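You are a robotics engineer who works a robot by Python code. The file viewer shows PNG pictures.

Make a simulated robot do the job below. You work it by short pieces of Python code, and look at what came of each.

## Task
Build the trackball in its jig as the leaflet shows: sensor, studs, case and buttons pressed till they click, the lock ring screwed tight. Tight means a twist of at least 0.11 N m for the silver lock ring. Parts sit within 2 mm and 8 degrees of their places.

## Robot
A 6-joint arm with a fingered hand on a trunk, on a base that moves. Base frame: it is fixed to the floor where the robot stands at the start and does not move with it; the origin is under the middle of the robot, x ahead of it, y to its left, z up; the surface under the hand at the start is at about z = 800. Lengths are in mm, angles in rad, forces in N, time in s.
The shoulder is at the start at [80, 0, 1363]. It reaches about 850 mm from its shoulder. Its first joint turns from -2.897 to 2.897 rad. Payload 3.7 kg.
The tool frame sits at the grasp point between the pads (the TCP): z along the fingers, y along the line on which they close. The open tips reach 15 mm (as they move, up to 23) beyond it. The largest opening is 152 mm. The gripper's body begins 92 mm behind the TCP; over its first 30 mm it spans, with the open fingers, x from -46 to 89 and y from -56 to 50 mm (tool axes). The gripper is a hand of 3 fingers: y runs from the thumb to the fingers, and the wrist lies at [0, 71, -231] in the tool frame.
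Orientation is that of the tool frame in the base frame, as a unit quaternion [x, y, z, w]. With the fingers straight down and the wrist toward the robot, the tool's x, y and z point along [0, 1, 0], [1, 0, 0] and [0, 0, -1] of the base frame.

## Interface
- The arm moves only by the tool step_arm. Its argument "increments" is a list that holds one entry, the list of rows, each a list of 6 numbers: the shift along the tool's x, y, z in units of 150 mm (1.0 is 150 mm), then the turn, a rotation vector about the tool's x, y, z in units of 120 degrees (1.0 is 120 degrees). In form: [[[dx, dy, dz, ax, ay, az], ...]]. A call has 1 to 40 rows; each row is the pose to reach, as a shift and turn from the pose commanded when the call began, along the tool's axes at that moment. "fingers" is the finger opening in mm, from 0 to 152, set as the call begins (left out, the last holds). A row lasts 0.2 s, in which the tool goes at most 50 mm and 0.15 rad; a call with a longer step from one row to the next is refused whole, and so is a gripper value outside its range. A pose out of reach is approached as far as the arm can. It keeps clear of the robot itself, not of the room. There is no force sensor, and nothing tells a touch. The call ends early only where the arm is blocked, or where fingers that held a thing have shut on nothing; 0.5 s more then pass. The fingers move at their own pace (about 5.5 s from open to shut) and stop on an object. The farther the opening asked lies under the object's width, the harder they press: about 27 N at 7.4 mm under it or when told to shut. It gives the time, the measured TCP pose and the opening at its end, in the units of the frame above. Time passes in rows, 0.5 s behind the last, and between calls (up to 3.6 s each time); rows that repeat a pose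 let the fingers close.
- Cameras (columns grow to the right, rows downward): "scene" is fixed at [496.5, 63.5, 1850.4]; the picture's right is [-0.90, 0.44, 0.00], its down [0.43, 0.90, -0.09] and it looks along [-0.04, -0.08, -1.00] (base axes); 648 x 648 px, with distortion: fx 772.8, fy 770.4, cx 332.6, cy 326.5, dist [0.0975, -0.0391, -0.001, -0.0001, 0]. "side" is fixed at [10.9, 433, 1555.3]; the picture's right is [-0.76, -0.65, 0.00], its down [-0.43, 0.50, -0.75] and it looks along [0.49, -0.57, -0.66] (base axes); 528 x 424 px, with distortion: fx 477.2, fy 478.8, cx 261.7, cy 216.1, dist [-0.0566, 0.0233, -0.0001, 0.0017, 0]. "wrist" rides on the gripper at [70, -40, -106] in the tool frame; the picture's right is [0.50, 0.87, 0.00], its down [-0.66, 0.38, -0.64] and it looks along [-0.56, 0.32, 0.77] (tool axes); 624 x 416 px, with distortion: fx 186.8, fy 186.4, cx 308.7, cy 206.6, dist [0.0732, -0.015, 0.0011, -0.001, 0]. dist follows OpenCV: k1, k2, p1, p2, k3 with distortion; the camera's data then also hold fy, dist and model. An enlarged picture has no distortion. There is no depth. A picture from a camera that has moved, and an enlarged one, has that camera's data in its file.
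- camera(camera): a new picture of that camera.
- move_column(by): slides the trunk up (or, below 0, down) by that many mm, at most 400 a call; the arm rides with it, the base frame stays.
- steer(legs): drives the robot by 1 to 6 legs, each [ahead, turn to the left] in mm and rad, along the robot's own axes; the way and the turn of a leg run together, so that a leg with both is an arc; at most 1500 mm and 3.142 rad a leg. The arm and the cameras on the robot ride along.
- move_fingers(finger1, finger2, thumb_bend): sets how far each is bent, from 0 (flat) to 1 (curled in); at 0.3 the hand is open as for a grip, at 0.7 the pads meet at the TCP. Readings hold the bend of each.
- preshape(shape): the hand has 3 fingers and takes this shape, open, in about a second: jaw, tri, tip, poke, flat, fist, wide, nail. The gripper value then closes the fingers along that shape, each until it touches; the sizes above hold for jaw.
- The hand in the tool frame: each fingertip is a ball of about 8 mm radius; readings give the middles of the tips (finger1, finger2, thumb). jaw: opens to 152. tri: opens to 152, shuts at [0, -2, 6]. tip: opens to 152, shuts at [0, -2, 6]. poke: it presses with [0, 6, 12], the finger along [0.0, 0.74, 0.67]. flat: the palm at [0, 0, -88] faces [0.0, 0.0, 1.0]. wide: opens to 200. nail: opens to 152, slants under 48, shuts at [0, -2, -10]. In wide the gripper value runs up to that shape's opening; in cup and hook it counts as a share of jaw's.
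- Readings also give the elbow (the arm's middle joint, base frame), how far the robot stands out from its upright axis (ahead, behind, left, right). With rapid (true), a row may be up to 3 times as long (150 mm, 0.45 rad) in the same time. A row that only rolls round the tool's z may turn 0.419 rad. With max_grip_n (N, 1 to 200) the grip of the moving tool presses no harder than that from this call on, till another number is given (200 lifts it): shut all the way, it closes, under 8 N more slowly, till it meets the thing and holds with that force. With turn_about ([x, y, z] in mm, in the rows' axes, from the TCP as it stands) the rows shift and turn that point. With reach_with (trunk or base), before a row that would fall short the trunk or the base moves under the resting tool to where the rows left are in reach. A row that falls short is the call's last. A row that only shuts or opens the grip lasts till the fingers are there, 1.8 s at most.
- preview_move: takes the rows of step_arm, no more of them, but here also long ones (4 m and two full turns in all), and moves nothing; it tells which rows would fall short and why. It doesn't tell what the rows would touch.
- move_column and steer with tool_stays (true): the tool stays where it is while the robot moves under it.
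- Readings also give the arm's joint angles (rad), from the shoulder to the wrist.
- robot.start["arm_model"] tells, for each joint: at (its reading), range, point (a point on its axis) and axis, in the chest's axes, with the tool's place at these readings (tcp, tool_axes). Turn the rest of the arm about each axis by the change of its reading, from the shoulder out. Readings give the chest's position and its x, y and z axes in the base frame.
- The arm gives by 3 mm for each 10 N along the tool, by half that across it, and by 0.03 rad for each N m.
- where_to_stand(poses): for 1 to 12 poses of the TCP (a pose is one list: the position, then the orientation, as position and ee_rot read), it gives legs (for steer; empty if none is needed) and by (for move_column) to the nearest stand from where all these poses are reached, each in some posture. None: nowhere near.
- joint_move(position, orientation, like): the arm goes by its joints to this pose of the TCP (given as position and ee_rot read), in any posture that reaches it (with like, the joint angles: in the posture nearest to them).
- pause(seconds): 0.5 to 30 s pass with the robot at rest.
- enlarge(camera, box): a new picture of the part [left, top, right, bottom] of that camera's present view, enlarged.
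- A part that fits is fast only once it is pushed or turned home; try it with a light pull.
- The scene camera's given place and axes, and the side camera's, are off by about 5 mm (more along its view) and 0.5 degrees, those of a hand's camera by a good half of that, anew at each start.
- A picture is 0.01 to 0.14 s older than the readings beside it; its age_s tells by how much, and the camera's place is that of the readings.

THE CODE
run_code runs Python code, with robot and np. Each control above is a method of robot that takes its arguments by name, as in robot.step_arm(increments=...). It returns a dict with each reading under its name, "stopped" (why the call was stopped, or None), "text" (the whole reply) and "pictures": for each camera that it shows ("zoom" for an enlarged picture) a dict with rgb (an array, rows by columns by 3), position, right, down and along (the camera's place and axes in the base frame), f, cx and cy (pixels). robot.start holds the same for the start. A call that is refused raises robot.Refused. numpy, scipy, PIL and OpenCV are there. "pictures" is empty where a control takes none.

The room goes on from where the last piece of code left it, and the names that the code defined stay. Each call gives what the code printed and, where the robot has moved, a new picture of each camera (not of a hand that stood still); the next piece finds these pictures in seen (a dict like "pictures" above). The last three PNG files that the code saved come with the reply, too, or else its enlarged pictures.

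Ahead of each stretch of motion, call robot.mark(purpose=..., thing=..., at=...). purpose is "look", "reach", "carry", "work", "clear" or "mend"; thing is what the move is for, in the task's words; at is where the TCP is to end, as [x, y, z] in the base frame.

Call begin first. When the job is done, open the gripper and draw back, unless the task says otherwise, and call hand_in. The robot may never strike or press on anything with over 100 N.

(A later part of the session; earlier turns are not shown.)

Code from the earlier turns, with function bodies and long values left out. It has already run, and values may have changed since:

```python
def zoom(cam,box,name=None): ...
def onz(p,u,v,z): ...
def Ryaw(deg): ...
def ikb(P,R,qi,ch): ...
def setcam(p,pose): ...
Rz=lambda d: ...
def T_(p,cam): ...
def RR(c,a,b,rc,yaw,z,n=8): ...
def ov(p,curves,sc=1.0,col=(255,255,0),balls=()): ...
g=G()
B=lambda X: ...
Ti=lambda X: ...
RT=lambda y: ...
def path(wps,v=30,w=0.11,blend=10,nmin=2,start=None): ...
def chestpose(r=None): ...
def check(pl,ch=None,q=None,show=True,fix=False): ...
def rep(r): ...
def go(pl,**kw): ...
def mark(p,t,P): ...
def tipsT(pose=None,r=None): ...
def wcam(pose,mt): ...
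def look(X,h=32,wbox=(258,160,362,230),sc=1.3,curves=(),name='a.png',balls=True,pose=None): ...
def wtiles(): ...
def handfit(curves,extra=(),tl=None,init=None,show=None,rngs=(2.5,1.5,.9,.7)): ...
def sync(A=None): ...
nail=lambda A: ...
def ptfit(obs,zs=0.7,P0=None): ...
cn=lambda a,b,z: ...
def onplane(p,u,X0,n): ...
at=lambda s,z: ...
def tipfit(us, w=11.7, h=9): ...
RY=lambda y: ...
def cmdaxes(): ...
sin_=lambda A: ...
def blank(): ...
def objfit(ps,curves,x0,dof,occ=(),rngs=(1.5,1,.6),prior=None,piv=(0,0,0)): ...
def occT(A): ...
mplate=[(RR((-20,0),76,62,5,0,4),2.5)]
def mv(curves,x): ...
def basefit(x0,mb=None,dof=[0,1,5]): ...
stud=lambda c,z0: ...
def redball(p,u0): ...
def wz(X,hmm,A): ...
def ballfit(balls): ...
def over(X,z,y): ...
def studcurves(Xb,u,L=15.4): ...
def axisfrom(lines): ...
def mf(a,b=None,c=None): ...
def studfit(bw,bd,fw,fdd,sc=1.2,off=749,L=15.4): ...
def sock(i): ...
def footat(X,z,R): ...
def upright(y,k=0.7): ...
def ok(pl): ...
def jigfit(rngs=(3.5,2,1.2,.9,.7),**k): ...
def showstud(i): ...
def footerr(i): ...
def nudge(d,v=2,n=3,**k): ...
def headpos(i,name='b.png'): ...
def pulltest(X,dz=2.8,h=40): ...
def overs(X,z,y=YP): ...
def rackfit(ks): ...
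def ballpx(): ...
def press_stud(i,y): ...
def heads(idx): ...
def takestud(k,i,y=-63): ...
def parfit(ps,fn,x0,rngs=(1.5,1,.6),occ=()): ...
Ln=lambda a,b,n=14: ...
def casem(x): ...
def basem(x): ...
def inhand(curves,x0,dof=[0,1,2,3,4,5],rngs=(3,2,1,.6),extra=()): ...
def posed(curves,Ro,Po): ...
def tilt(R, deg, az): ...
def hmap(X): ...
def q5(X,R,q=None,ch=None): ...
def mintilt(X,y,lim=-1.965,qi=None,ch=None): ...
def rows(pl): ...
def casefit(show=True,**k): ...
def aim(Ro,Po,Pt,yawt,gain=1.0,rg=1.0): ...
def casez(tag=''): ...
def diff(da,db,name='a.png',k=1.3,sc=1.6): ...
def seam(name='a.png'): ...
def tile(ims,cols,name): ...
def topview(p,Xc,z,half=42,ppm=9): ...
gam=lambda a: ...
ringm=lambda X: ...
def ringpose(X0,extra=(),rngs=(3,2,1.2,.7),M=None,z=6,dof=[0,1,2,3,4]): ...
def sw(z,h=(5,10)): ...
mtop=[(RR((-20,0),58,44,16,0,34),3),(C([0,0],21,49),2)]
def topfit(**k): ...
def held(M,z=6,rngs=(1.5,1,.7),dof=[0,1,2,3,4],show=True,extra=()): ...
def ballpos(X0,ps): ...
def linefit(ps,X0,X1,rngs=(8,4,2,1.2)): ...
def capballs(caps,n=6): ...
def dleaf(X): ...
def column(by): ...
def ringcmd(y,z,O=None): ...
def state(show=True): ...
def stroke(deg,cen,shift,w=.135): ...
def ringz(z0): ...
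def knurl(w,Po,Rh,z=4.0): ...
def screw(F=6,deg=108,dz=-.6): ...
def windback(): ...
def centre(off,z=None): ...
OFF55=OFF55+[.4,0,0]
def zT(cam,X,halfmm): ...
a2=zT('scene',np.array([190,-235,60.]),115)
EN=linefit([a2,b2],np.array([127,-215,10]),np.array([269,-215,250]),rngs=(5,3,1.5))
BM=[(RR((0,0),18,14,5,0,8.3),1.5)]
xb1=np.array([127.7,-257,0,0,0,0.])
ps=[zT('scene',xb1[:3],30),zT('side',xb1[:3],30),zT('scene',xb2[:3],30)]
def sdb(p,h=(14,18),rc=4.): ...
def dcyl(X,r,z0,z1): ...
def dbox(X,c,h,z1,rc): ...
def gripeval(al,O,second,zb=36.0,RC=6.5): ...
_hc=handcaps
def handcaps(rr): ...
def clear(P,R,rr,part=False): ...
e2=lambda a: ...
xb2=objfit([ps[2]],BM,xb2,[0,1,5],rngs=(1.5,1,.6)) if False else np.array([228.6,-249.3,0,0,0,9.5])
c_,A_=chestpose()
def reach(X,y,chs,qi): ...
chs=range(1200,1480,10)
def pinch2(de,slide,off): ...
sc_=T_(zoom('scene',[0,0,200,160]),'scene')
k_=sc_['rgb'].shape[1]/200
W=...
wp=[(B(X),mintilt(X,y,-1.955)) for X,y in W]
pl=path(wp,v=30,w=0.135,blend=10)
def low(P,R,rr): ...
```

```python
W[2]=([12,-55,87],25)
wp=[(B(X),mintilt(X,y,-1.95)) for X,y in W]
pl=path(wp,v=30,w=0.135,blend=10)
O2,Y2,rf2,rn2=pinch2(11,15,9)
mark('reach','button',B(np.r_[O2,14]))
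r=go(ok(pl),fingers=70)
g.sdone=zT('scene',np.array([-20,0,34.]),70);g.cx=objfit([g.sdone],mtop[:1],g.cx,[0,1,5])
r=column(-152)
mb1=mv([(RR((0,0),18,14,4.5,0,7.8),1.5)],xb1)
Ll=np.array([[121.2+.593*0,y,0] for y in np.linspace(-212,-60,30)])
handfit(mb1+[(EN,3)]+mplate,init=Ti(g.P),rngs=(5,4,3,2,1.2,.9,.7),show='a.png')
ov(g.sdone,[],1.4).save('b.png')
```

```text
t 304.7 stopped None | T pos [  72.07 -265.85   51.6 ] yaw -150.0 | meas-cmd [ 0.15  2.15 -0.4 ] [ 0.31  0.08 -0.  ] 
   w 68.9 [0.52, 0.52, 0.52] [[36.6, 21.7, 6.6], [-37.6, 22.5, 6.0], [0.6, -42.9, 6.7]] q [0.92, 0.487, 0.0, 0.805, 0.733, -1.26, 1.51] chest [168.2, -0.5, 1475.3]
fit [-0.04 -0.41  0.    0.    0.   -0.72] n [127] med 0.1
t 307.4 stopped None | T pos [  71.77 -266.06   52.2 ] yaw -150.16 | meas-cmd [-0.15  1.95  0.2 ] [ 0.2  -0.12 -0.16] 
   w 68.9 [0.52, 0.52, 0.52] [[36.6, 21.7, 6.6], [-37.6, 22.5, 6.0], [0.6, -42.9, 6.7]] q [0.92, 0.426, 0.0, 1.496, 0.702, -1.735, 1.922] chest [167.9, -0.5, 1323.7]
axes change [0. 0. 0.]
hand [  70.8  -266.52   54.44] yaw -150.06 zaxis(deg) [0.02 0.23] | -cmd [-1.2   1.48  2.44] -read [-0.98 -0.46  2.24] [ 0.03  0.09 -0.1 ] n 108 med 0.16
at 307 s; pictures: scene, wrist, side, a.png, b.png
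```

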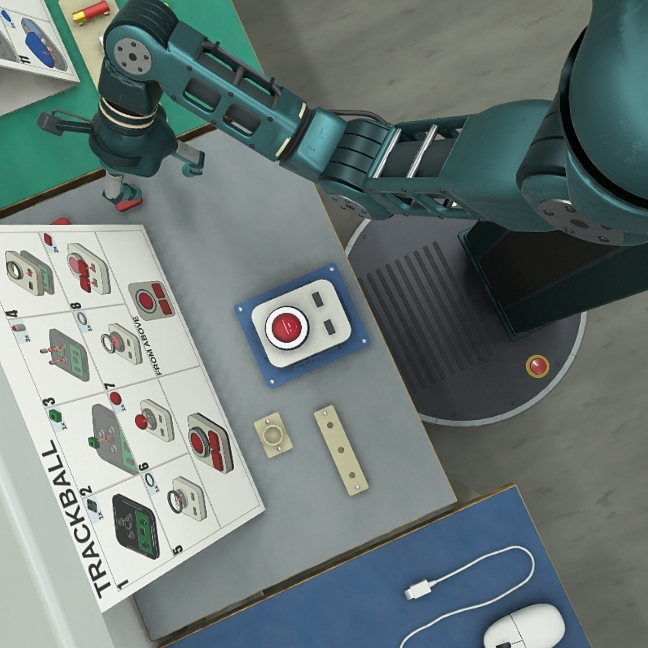

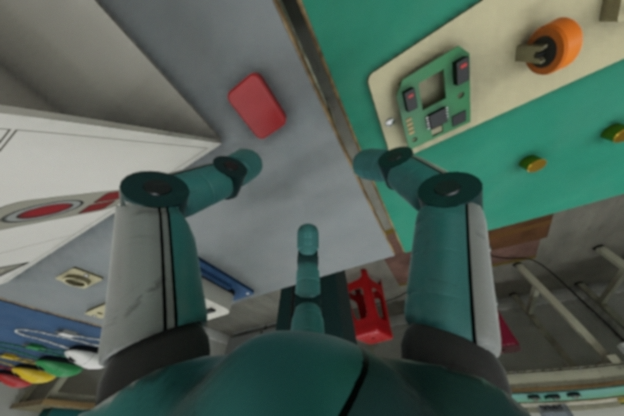

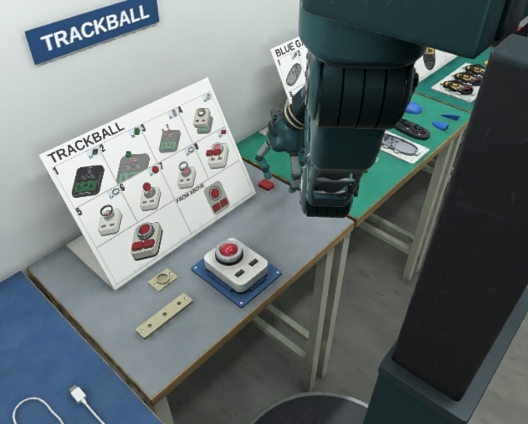

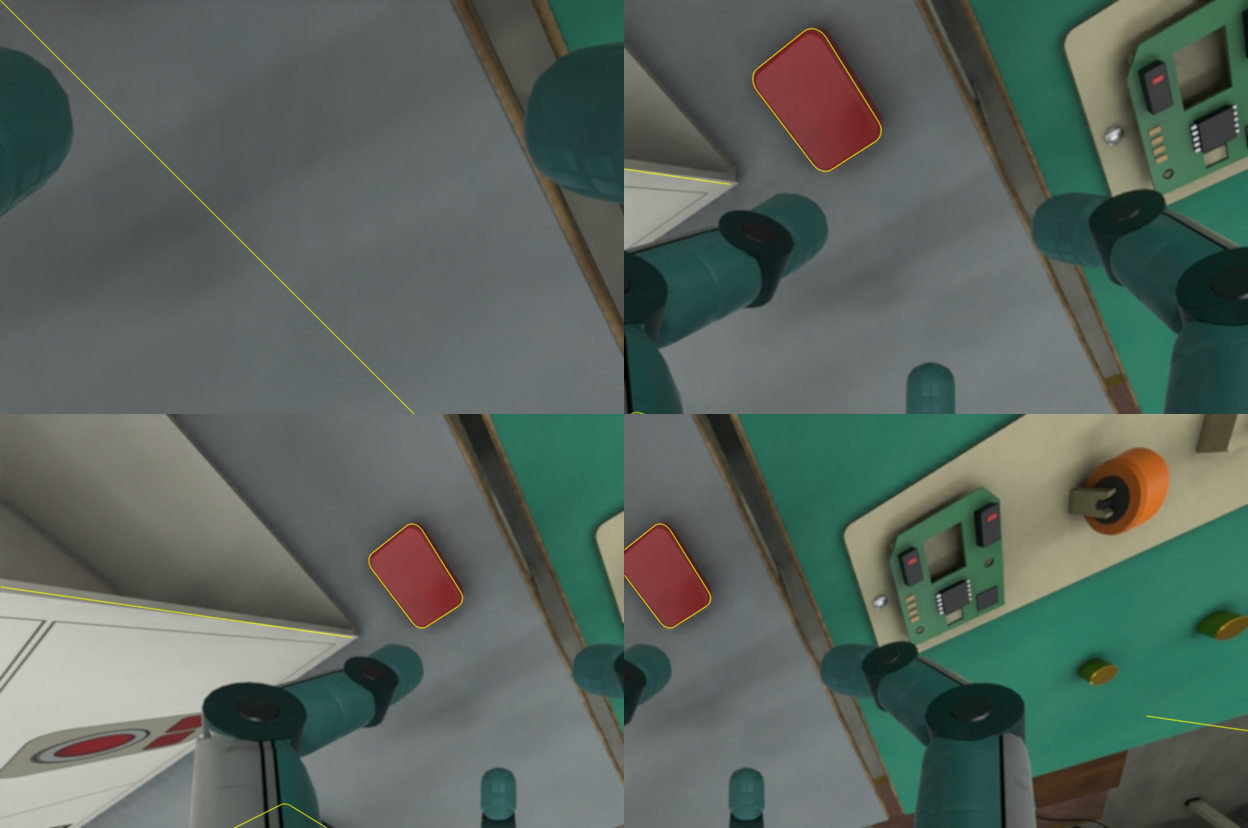

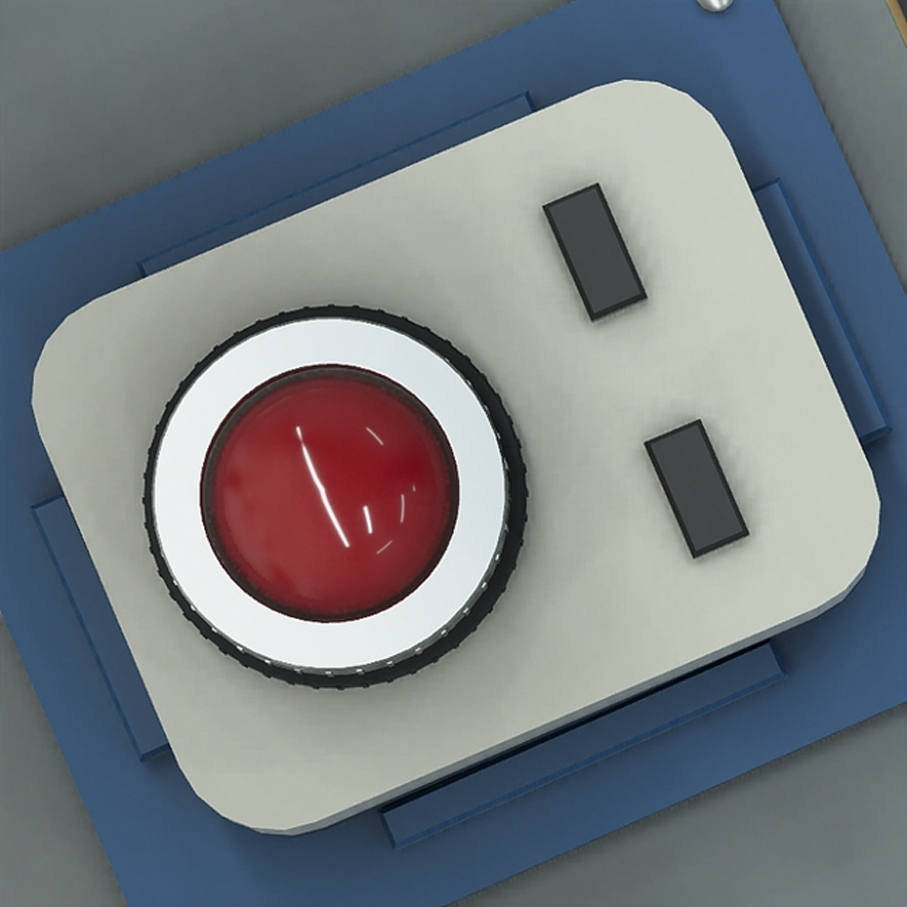

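```python
sync();g.To[2]+=1.0
pl=path([(B([128,-300,46]),RT(-158)),(B([215,-303,36]),RT(-174)),(B([238,-283,28]),RT(-181.5))],v=20,w=.1,blend=10)
print([clear(Ti(P),g.TR.T@R,[49]*3) for P,R in pl])
assert min(clear(Ti(P),g.TR.T@R,[49]*3) for P,R in pl)>=7
r=go(ok(pl),fingers=82)
BM=[(RR((0,0),18,14,4.5,0,7.8),1.5)]
TE=np.array([[x,-296.65-.0034*x,0] for x in np.linspace(60,318,40)])
handfit(mb1+[(EN,3),(TE,4)],init=Ti(g.P),rngs=(4,3,2,1.2,.9,.7),show='b.png')
x=objfit(g.tl,BM,xb2,[0,1,5],occT(g.A),rngs=(3,2,1,.6))
look(xb2[:3],h=55,wbox=(180,90,420,250),curves=[c for c,_ in mv(BM,x)+mb1]+[EN,TE],pose=(g.A[1],g.A[0]))
```

```text
[25, 26, 31, 41, 49, 39, 30, 21, 16, 14, 8]
t 309.9 stopped None | T pos [ 237.56 -280.37   26.84] yaw 178.45 | meas-cmd [-0.34  2.64 -1.16] [ 0.09  0.24 -0.05] 
   w 80.5 [0.49, 0.49, 0.49] [[41.5, 23.9, 7.3], [-41.9, 23.6, 6.1], [-0.3, -49.7, 5.7]] q [0.661, 0.829, 0.0, 0.641, 0.471, -0.923, 2.361] chest [167.9, -0.5, 1323.8]
hand [ 236.22 -281.87   26.79] yaw 178.52 zaxis(deg) [-0.31  0.08] | -cmd [-1.78  1.13 -1.21] -read [-1.34 -1.5  -0.05] [ 0.    0.06 -0.14] n 78 med 0.07
fit [ 229.01 -249.57    0.      0.      0.     10.96] n [55, 72, 72, 72] med 0.14
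at 310 s; pictures: scene, wrist, side, b.png, a.png
```

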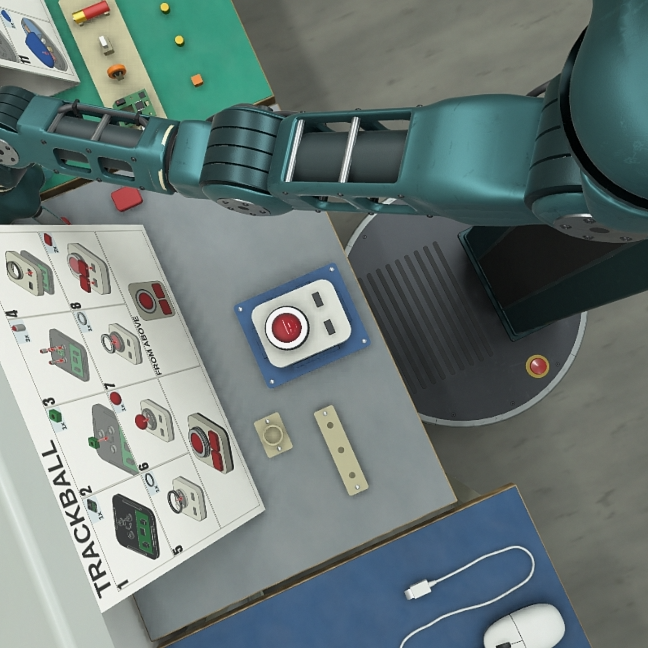

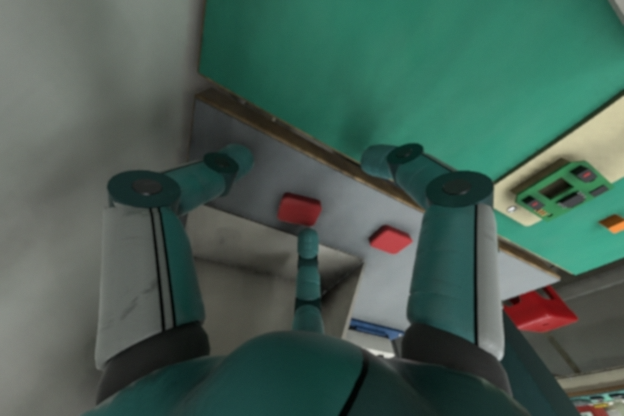

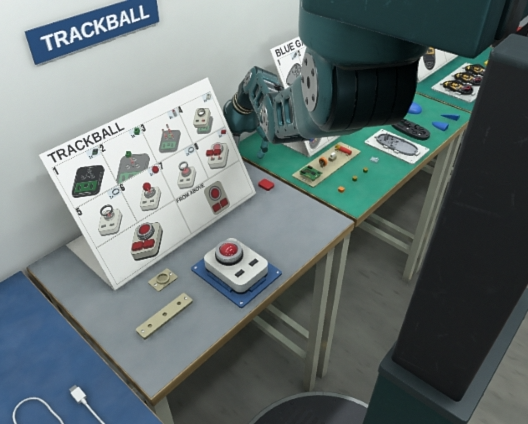

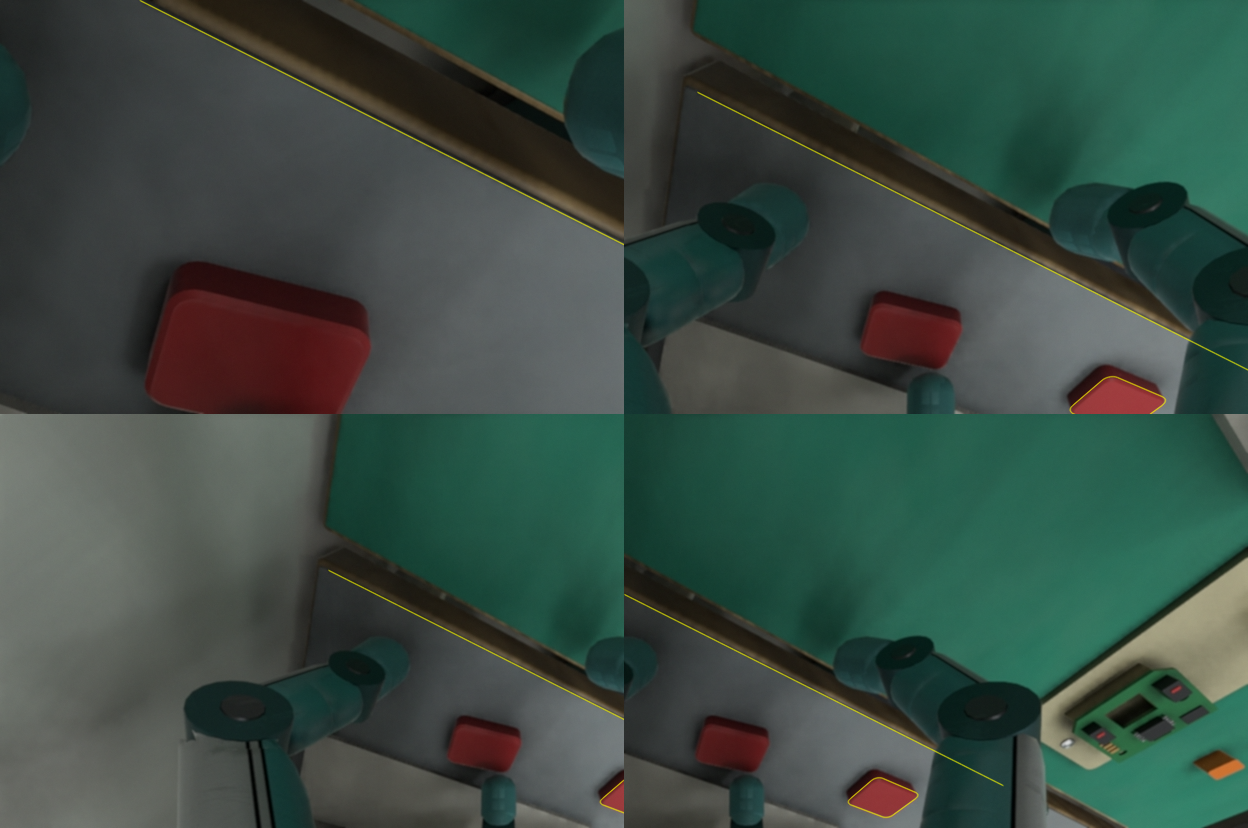

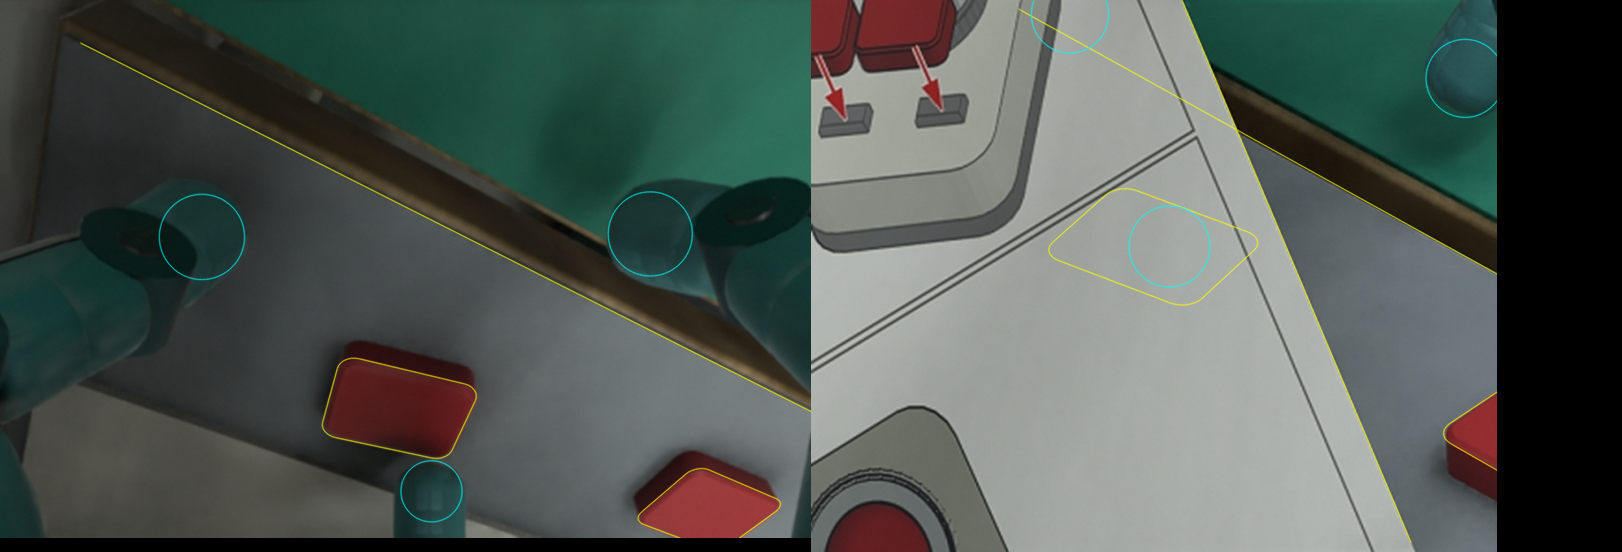

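```python
xb2=x.copy();sync()
O2,Y2,rf2,rn2=pinch2(12,14.5,9);print(O2,Y2,rf2,rn2)
pl=path([(B(np.r_[O2,23]),RT(Y2)),(B(np.r_[O2,14.3]),RT(Y2))],v=4,blend=2)
print([clear(Ti(P),g.TR.T@R,[52]*3,True) for P,R in pl])
r=go(ok(pl),fingers=88)
def tabfit(extra=[],**k):return handfit(mb1+[(TE,4)]+extra,init=k.pop('init',Ti(g.P)),rngs=(3,2,1.2,.9,.7),**k)
tabfit(mv(BM,xb2))
look(xb2[:3],h=55,wbox=(180,100,420,260),curves=[c for c,_ in mv(BM,xb2)+mb1]+[EN,TE],pose=(g.A[1],g.A[0]))
print(clear(g.A[1],g.A[0],[52]*3,True))
```

```text
[ 238.63 -271.54] -181.0404314009495 14.616503833935012 31.649877680773994
[[79, 17, 73, 95, 29, 16, 9], [77, 16, 72, 93, 26, 14, 8], [74, 15, 70, 90, 23, 11, 7], [72, 15, 70, 88, 21, 9, 7], [72, 16, 71, 88, 20, 9, 7], [72, 17, 72, 88, 20, 10, 7], [72, 18, 73, 88, 20, 10, 7]]
t 311.6 stopped None | T pos [ 238.76 -270.42   12.52] yaw 179.02 | meas-cmd [ 0.17  1.11 -1.78] [0.08 0.08 0.06] 
   w 86.9 [0.47, 0.47, 0.47] [[44.9, 26.2, 7.4], [-45.6, 26.2, 5.7], [-1.1, -52.3, 5.5]] q [0.646, 0.834, 0.0, 0.583, 0.489, -0.874, 2.335] chest [167.8, -0.4, 1323.8]
hand [ 238.91 -272.55   14.43] yaw 179.09 zaxis(deg) [-0.21  0.07] | -cmd [ 0.28 -1.01  0.13] -read [ 0.15 -2.13  1.91] [-0.01  0.13 -0.13] n 134 med 0.09
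[74, 19, 74, 90, 21, 11, 6]
at 312 s; pictures: scene, wrist, side, a.png
```

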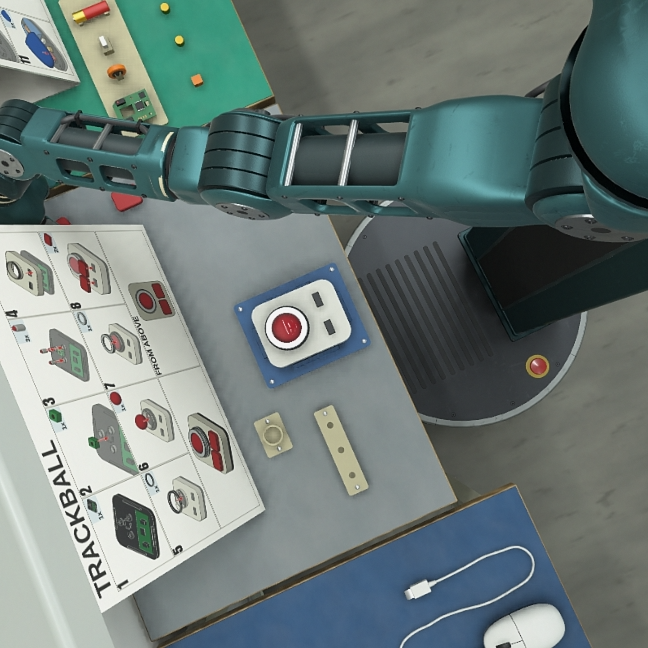

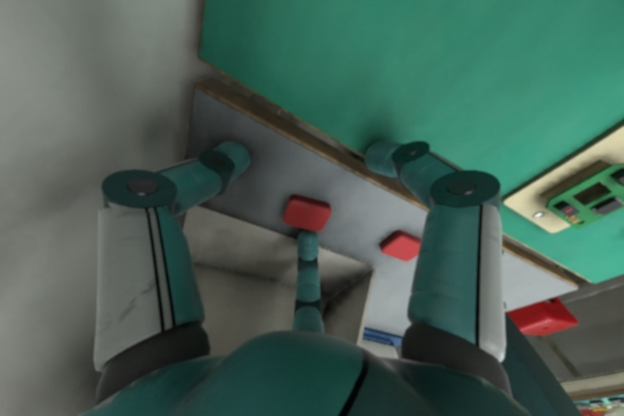

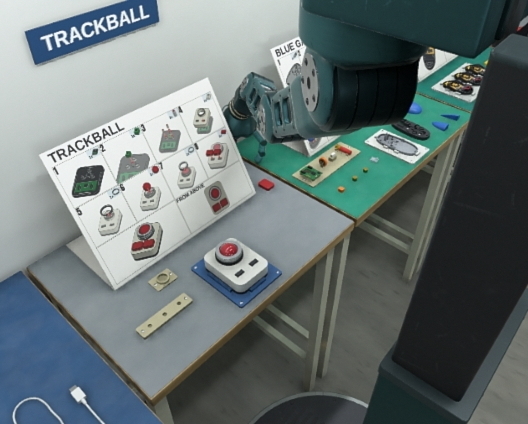

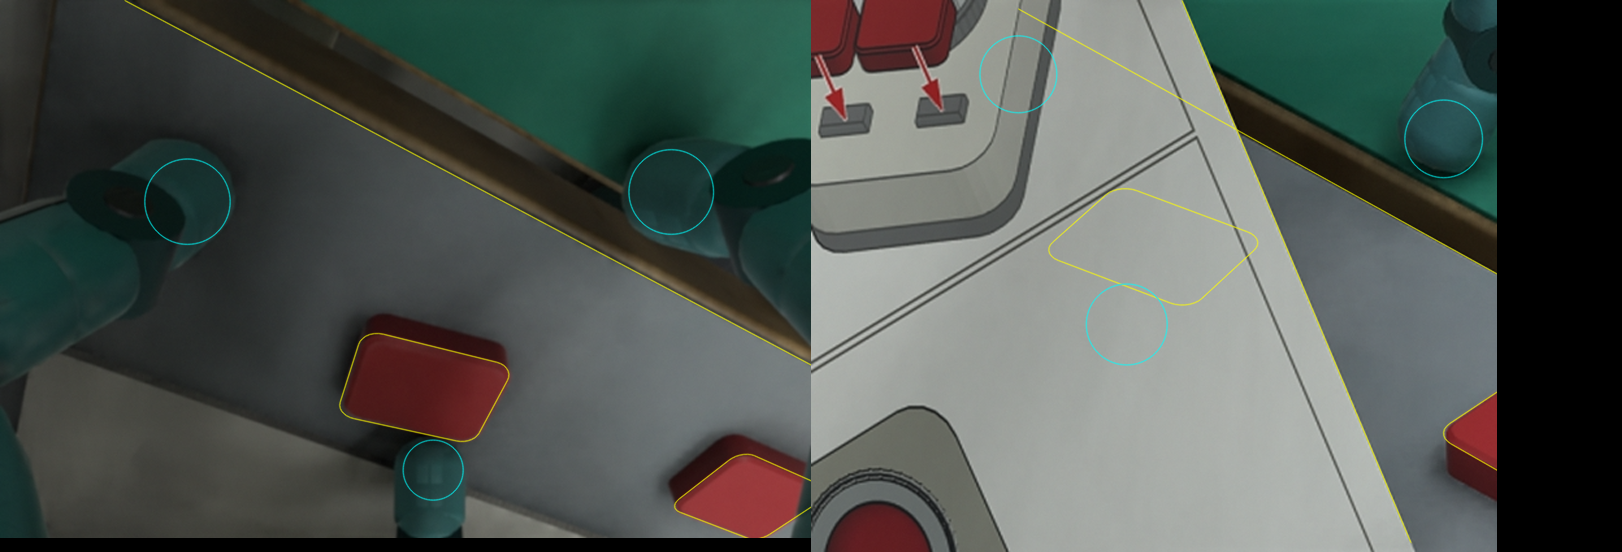

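```python
bend=lambda r_:(84-r_)/190+.3
def mfr(a,b,c):return mf(bend(a),bend(b),bend(c))
r=mfr(17.5,33,26);print(r['time'])
def btnfit(x0,rngs=(5,3,2,1,.6),dof=[0,1,5]):
    best=None
    x=objfit(g.tl[:2],BM,x0,dof,occT(g.A),rngs=rngs)
    t=np.array(tipsT((g.A[1],g.A[0])));loc=(t-x[:3])@Rz(x[5]);print('tips in button',loc.round(1).tolist(),'gap',sdb(loc[:,:2],(18,14),4.5)[0].round(1))
    g.w=setcam(zoom('wrist',[240,135,380,235]),wcam(g.A,g.mt));g.w['rgb']=gam(g.w['rgb'])
    ov(g.w,[c for c,_ in mv(BM,x)],1.8,balls=[(p,7) for p in t]).save('a.png');return x
tabfit(init=g.A[1])
x=btnfit(np.r_[xb2[:2]-14.5*e2(Y2-60),0,0,0,xb2[5]])
```

```text
mf None [0.49, 0.54, 0.57] r [47.94 38.85 33.9 ] z [9.2 5.4 7. ] w 56.2
312.9
hand [ 238.76 -273.4    16.24] yaw 179.05 zaxis(deg) [-0.28 -0.25] | -cmd [ 0.14 -1.87  1.94] -read [-0.43 -2.1   0.42] [-0.    0.04 -0.09] n 53 med 0.07
fit [ 233.2  -261.12    0.      0.      0.     20.25] n [80, 75] med 0.21
tips in button [[-36.5, -43.5, 7.3], [-5.1, 24.9, 10.8], [32.5, -25.7, 9.1]] gap [36.5 10.9 20.5]
at 313 s; pictures: scene, wrist, side, a.png
```

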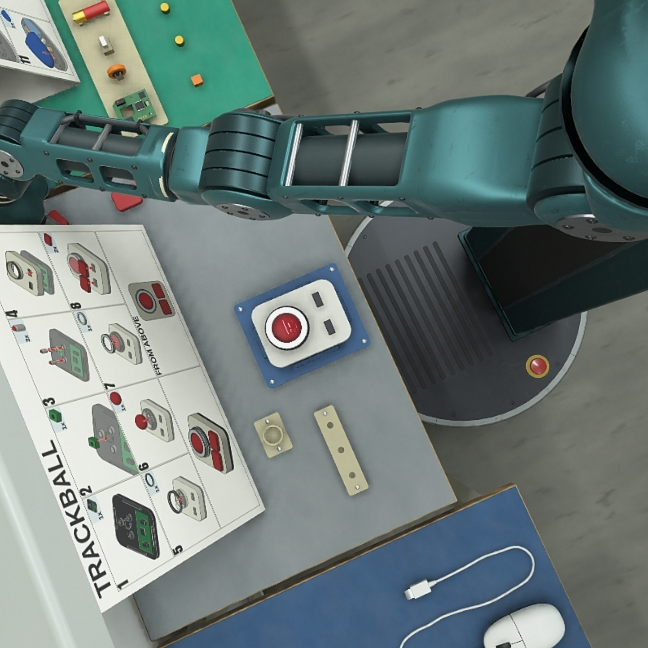

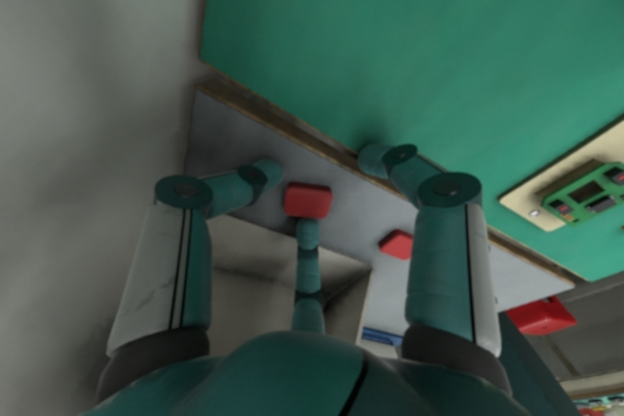

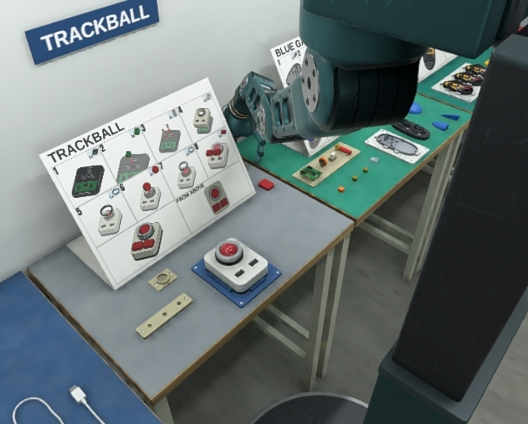

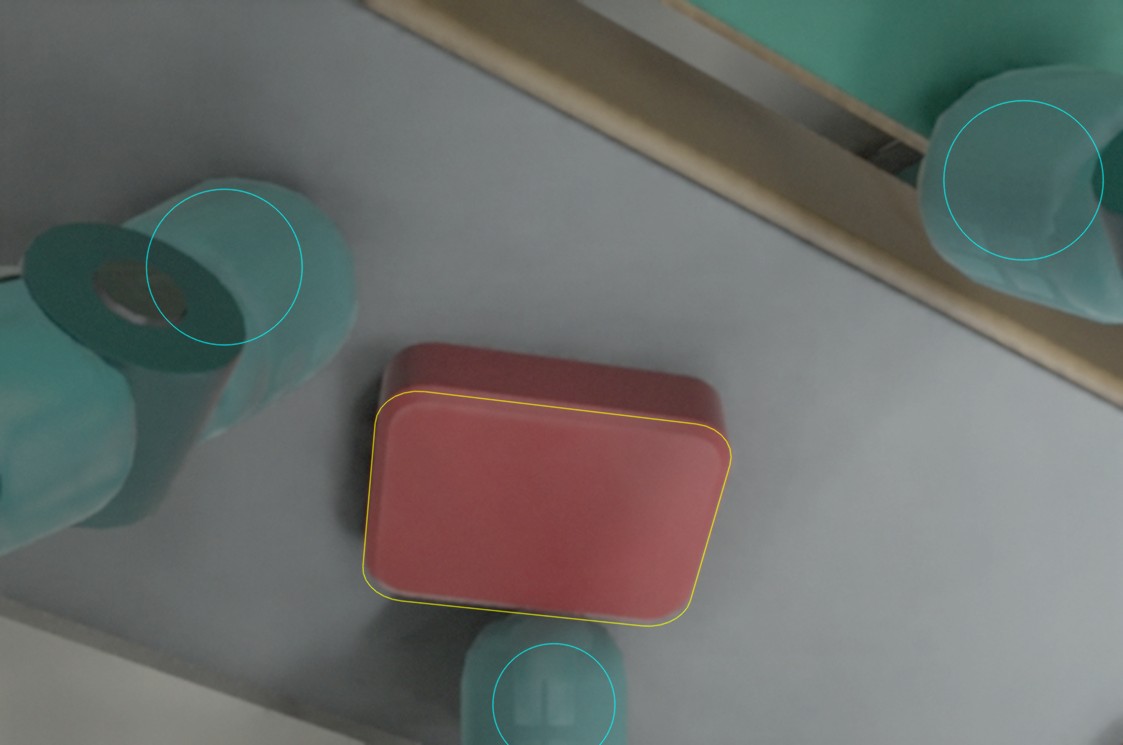

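```python
def fresh():
    r=robot.camera(camera='wrist')
    if 'fingertips' in r:g.last={**g.last,**r};rep(g.last)
    else:print(r.keys(),r['text'])
fresh()
BM2=[(RR((0,0),18,14,4.5,0,7.8),1.5)]
tabfit(init=g.A[1],show='b.png')
x=btnfit(x,rngs=(2,1,.6))
s_=zT('scene',x[:3],30);ov(s_,[c for c,_ in mv(BM,x)],1.2).save('c.png')
```

```text
dict_keys(['stopped', 'text', 'taken', 'pictures']) taken
hand [ 238.74 -273.39   16.21] yaw 179.05 zaxis(deg) [-0.28 -0.25] | -cmd [ 0.11 -1.85  1.91] -read [-0.45 -2.08  0.39] [-0.    0.04 -0.09] n 53 med 0.05
fit [ 233.49 -261.75    0.      0.      0.     19.94] n [79, 80] med 0.09
tips in button [[-36.3, -43.0, 7.3], [-5.3, 25.6, 10.8], [32.6, -24.8, 9.1]] gap [36.  11.6 20. ]
at 313 s; pictures: b.png, a.png, c.png
```

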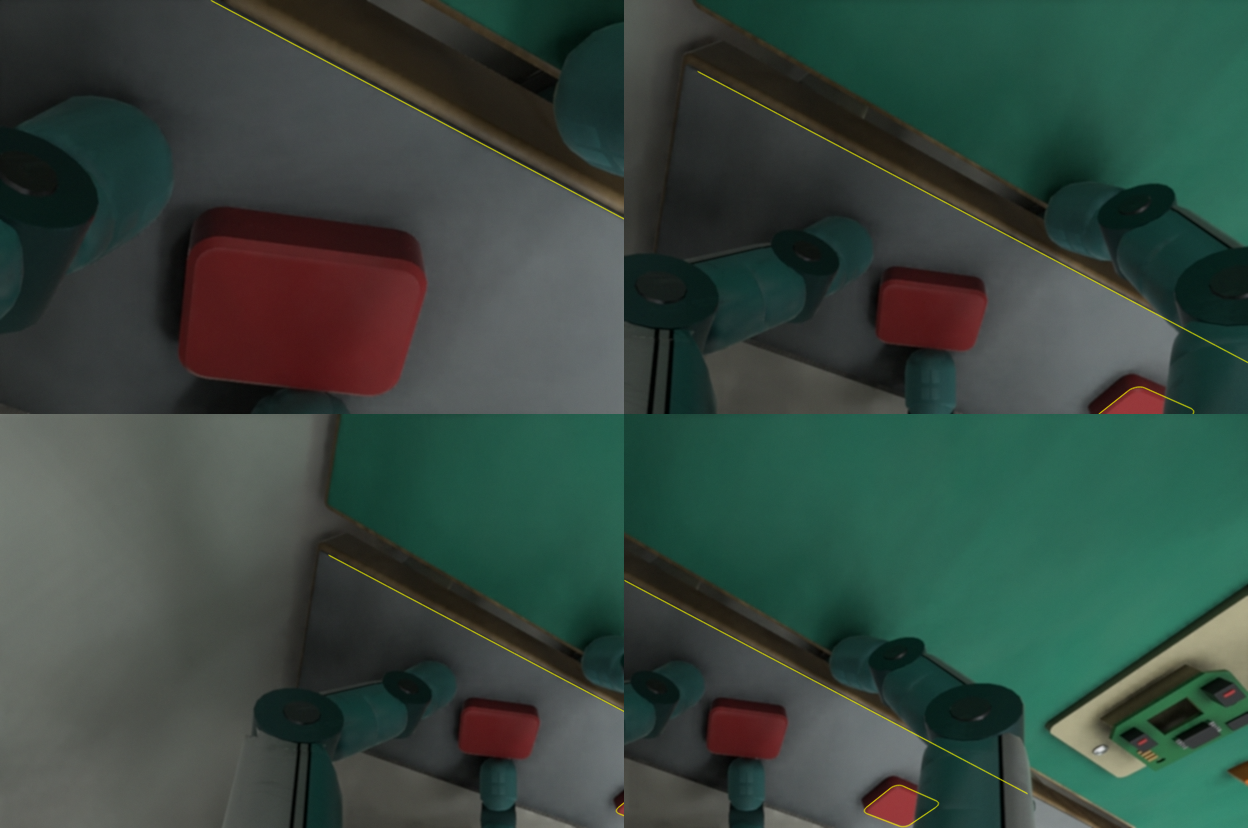

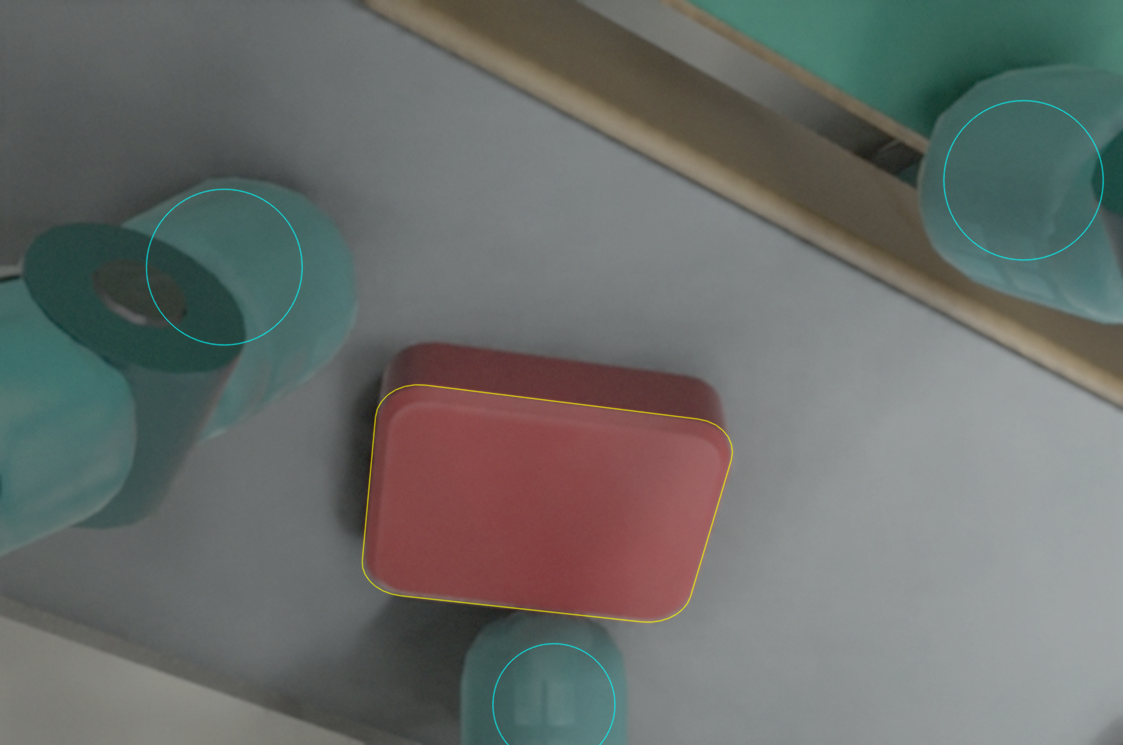

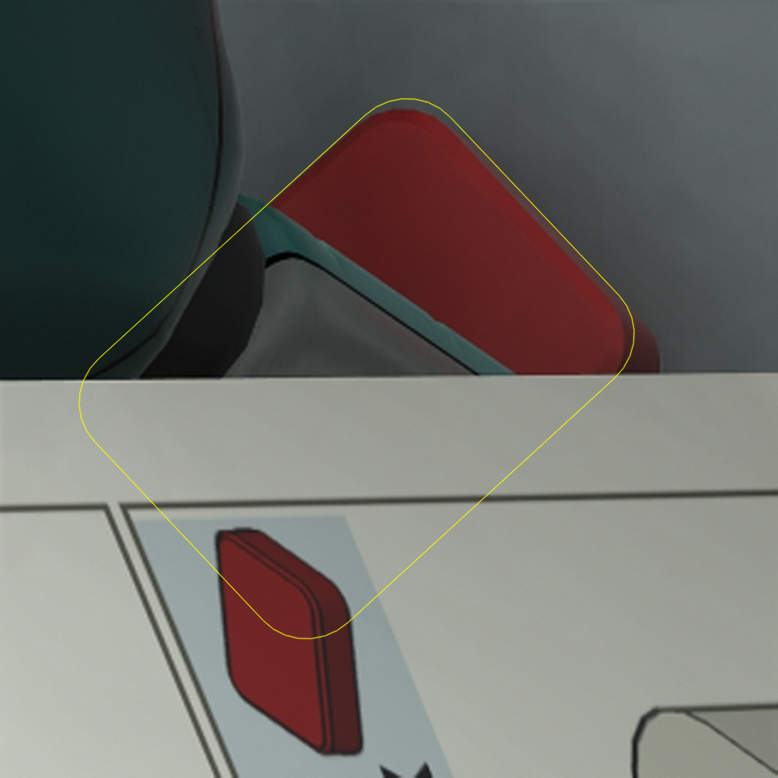

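```python
xb2=x+[0.3,0.6,0,0,0,0]
O2,Y2,rf2,rn2=pinch2(13,-.5,7);print(O2,Y2,rf2,rn2,clear(np.r_[O2,18],Ryaw(Y2),[18,33,26],True),reach(np.r_[O2,12],Y2,chs,[.7,.7,0,.8,.6,-1.4,1.6]))
g.To=g.P-g.TR@np.array([238.9,-272.6,14.3])
r=go(ok(path([(g.P+[0,0,3],g.R),(B(np.r_[O2,18.5]),RT(Y2))],v=3,w=.07,blend=1)))
r=mfr(17.5,33.5,26)
tabfit();x=btnfit(xb2,rngs=(3,2,1,.6))
```

```text
[ 239.3  -269.65] -173.06417260476937 13.82918163338545 32.25852243095618 [73, 16, 67, 85, 20, 8, 14] (1200, 1320)
t 314.7 stopped None | T pos [ 239.58 -267.26   18.42] yaw -172.87 | meas-cmd [ 0.36  2.37 -0.08] [-0.01  0.16  0.19] 
   w 49.1 [0.5, 0.56, 0.61] [[40.3, 23.2, 9.4], [-29.9, 18.4, 6.2], [0.8, -26.1, 5.8]] q [0.653, 0.859, 0.0, 0.552, 0.565, -0.941, 2.169] chest [167.8, -1.1, 1324.9]
mf None [0.57, 0.56, 0.61] r [31.93 35.11 26.11] z [9.  6.2 5.8] w 36.2
hand [ 239.47 -269.93   19.51] yaw -172.83 zaxis(deg) [-0.19 -0.02] | -cmd [ 0.17 -0.29  1.01] -read [-0.21 -2.47  0.88] [-0.    0.03 -0.08] n 44 med 0.06
fit [ 233.68 -261.91    0.      0.      0.     19.92] n [73, 73] med 0.13
tips in button [[-18.8, -33.2, 10.6], [-8.6, 23.7, 13.4], [28.0, -16.1, 13.6]] gap [19.7  9.7 11.4]
at 316 s; pictures: scene, wrist, side, a.png
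```

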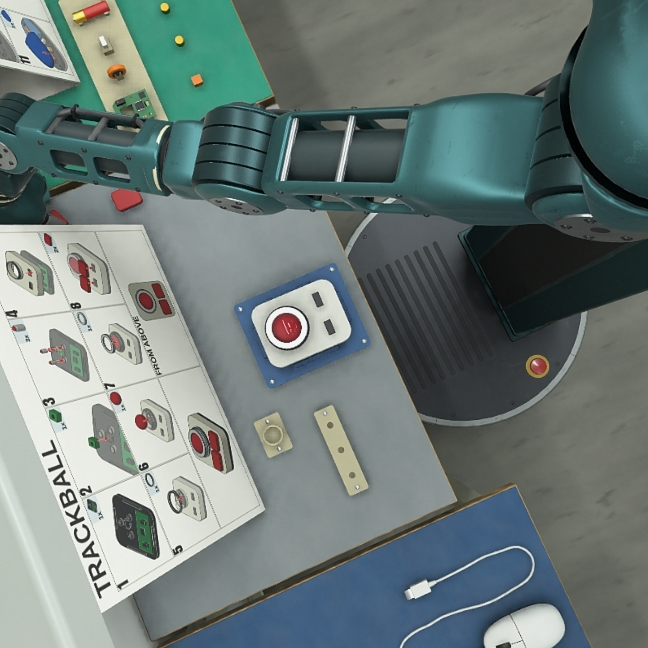

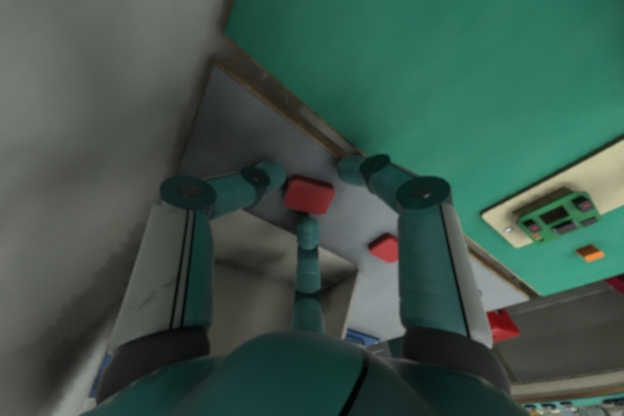

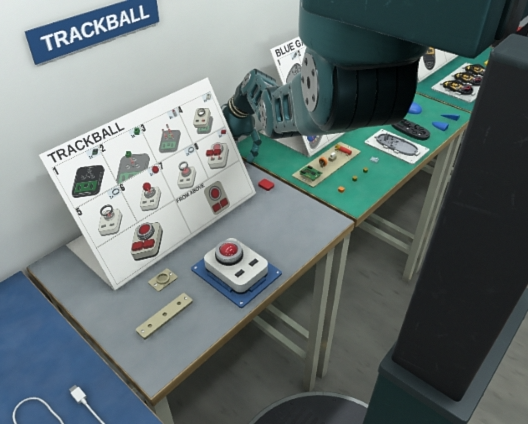

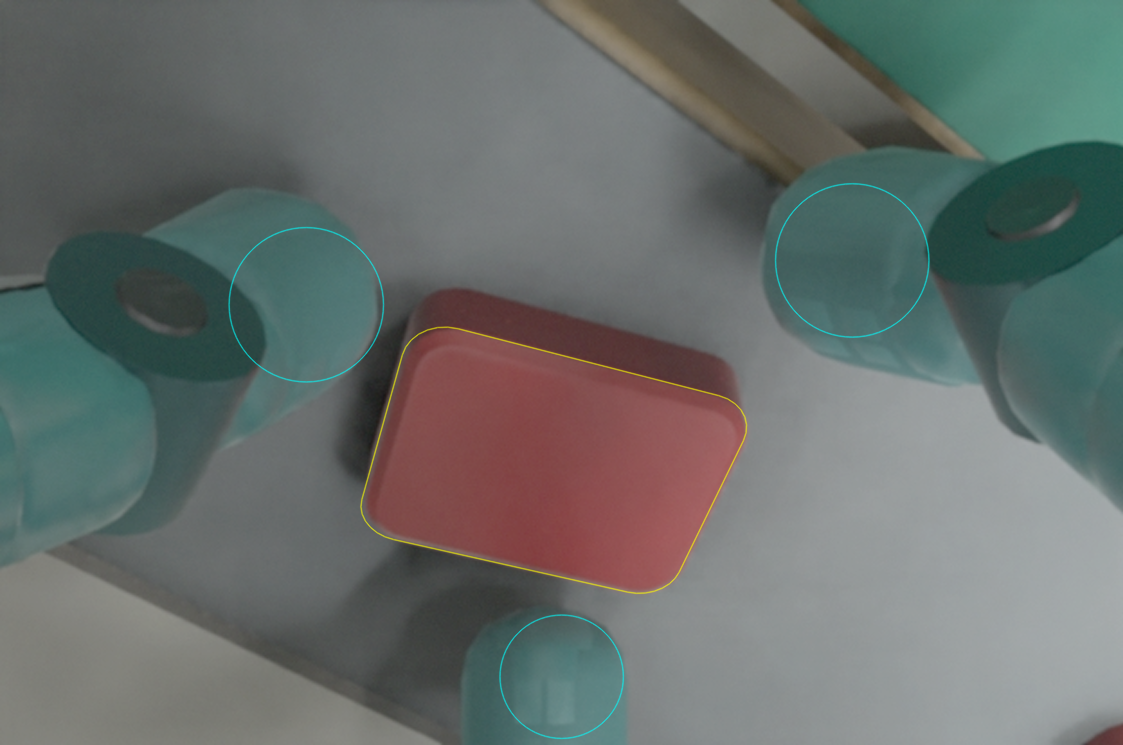

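```python
r=mfr(17.5,34,24)
tabfit();x=btnfit(x,rngs=(3,2,1,.6));print(r['time'])
```

```text
mf None [0.64, 0.56, 0.61] r [18.59 35.11 24.61] z [6.7 6.2 6.6] w 23.7
hand [ 240.17 -270.08   19.87] yaw -172.77 zaxis(deg) [-0.2  -0.01] | -cmd [ 0.87 -0.43  1.37] -read [ 0.49 -2.62  1.25] [ 0.    0.04 -0.1 ] n 31 med 0.09
fit [ 234.16 -261.98    0.      0.      0.     20.71] n [58, 58] med 0.15
tips in button [[-10.1, -23.2, 13.2], [-8.2, 23.7, 13.7], [26.5, -15.9, 13.2]] gap [ 9.2  9.7 10. ]
316.8
at 317 s; pictures: scene, wrist, side, a.png
```

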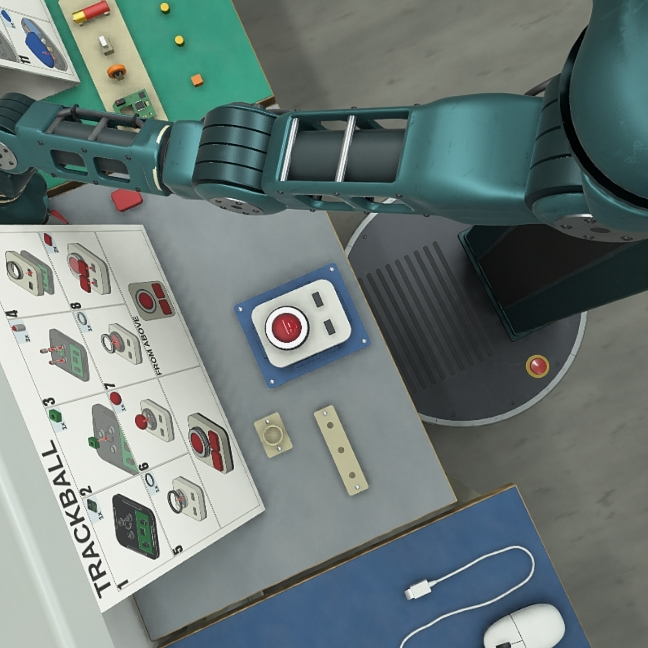

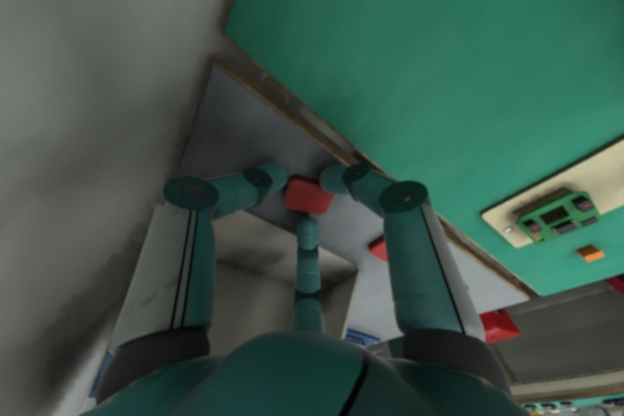

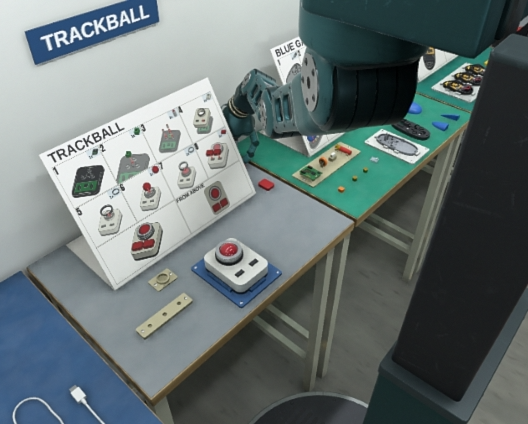

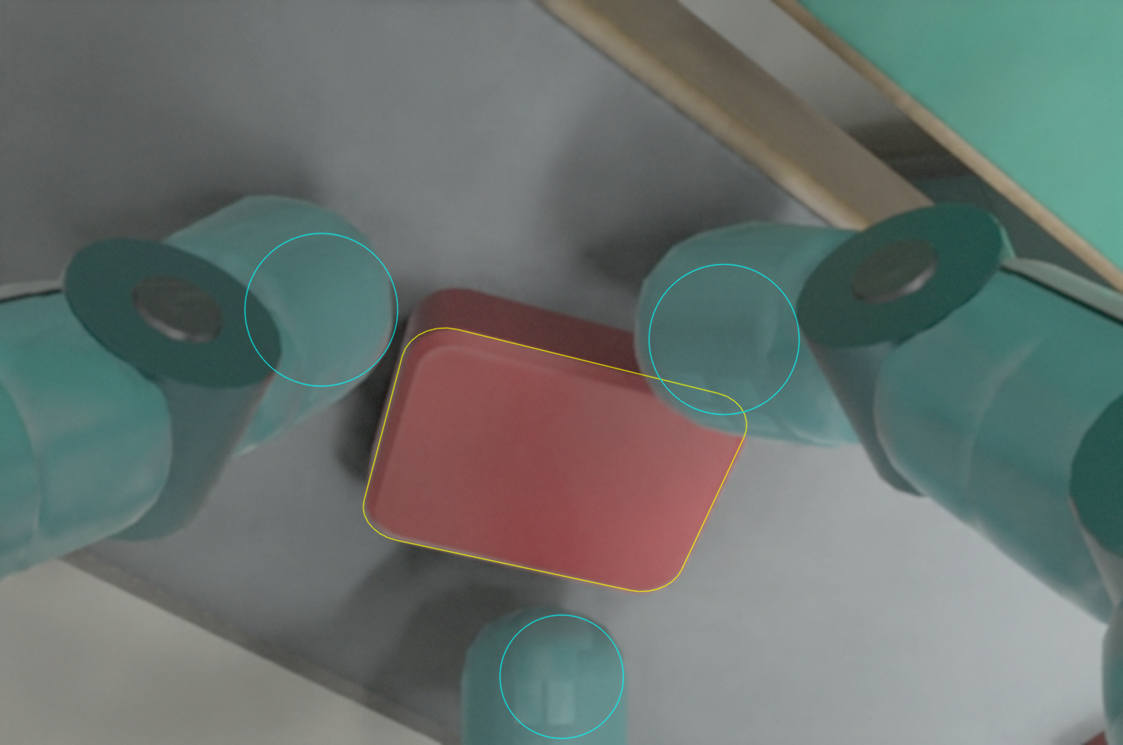

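```python
g.To=g.P-g.TR@np.array([239.6,-270,19.2])
r=nudge([0,0,-4.9],v=2.5)
tabfit(mv(BM,x));
r=mfr(12.8,27.8,24)
tabfit(init=g.A[1]);x=btnfit(x,rngs=(3,2,1,.6));print(r['time'])
```

```text
t 318.5 stopped None | T pos [ 238.2  -268.38   13.82] yaw -172.87 | meas-cmd [-1.34  1.67 -0.48] [0.08 0.08 0.19] 
   w 22.0 [0.66, 0.57, 0.6] [[14.9, 9.5, 5.7], [-28.2, 17.6, 6.1], [0.5, -24.6, 6.6]] q [0.653, 0.869, 0.0, 0.508, 0.579, -0.913, 2.147] chest [167.4, -1.0, 1324.9]
hand [ 238.83 -268.9    13.44] yaw -172.76 zaxis(deg) [-0.12  0.09] | -cmd [-0.77  1.1  -0.86] -read [ 0.63 -0.52 -0.38] [ 0.02  0.03 -0.09] n 80 med 0.11
mf None [0.67, 0.56, 0.61] r [13.17 33.03 25.51] z [7.4 7.2 6.8] w 19.0
hand [ 238.92 -269.05   14.72] yaw -172.85 zaxis(deg) [-0.12  0.07] | -cmd [-0.68  0.95  0.42] -read [-0.  0.  0.] [ 0.    0.03 -0.1 ] n 23 med 0.07
fit [ 234.38 -259.23    0.      0.      0.     22.63] n [57, 56] med 0.09
tips in button [[-9.0, -20.0, 7.3], [-8.6, 21.0, 7.6], [24.8, -18.4, 7.9]] gap [6.  7.  9.8]
319.8
at 320 s; pictures: scene, wrist, side, a.png
```

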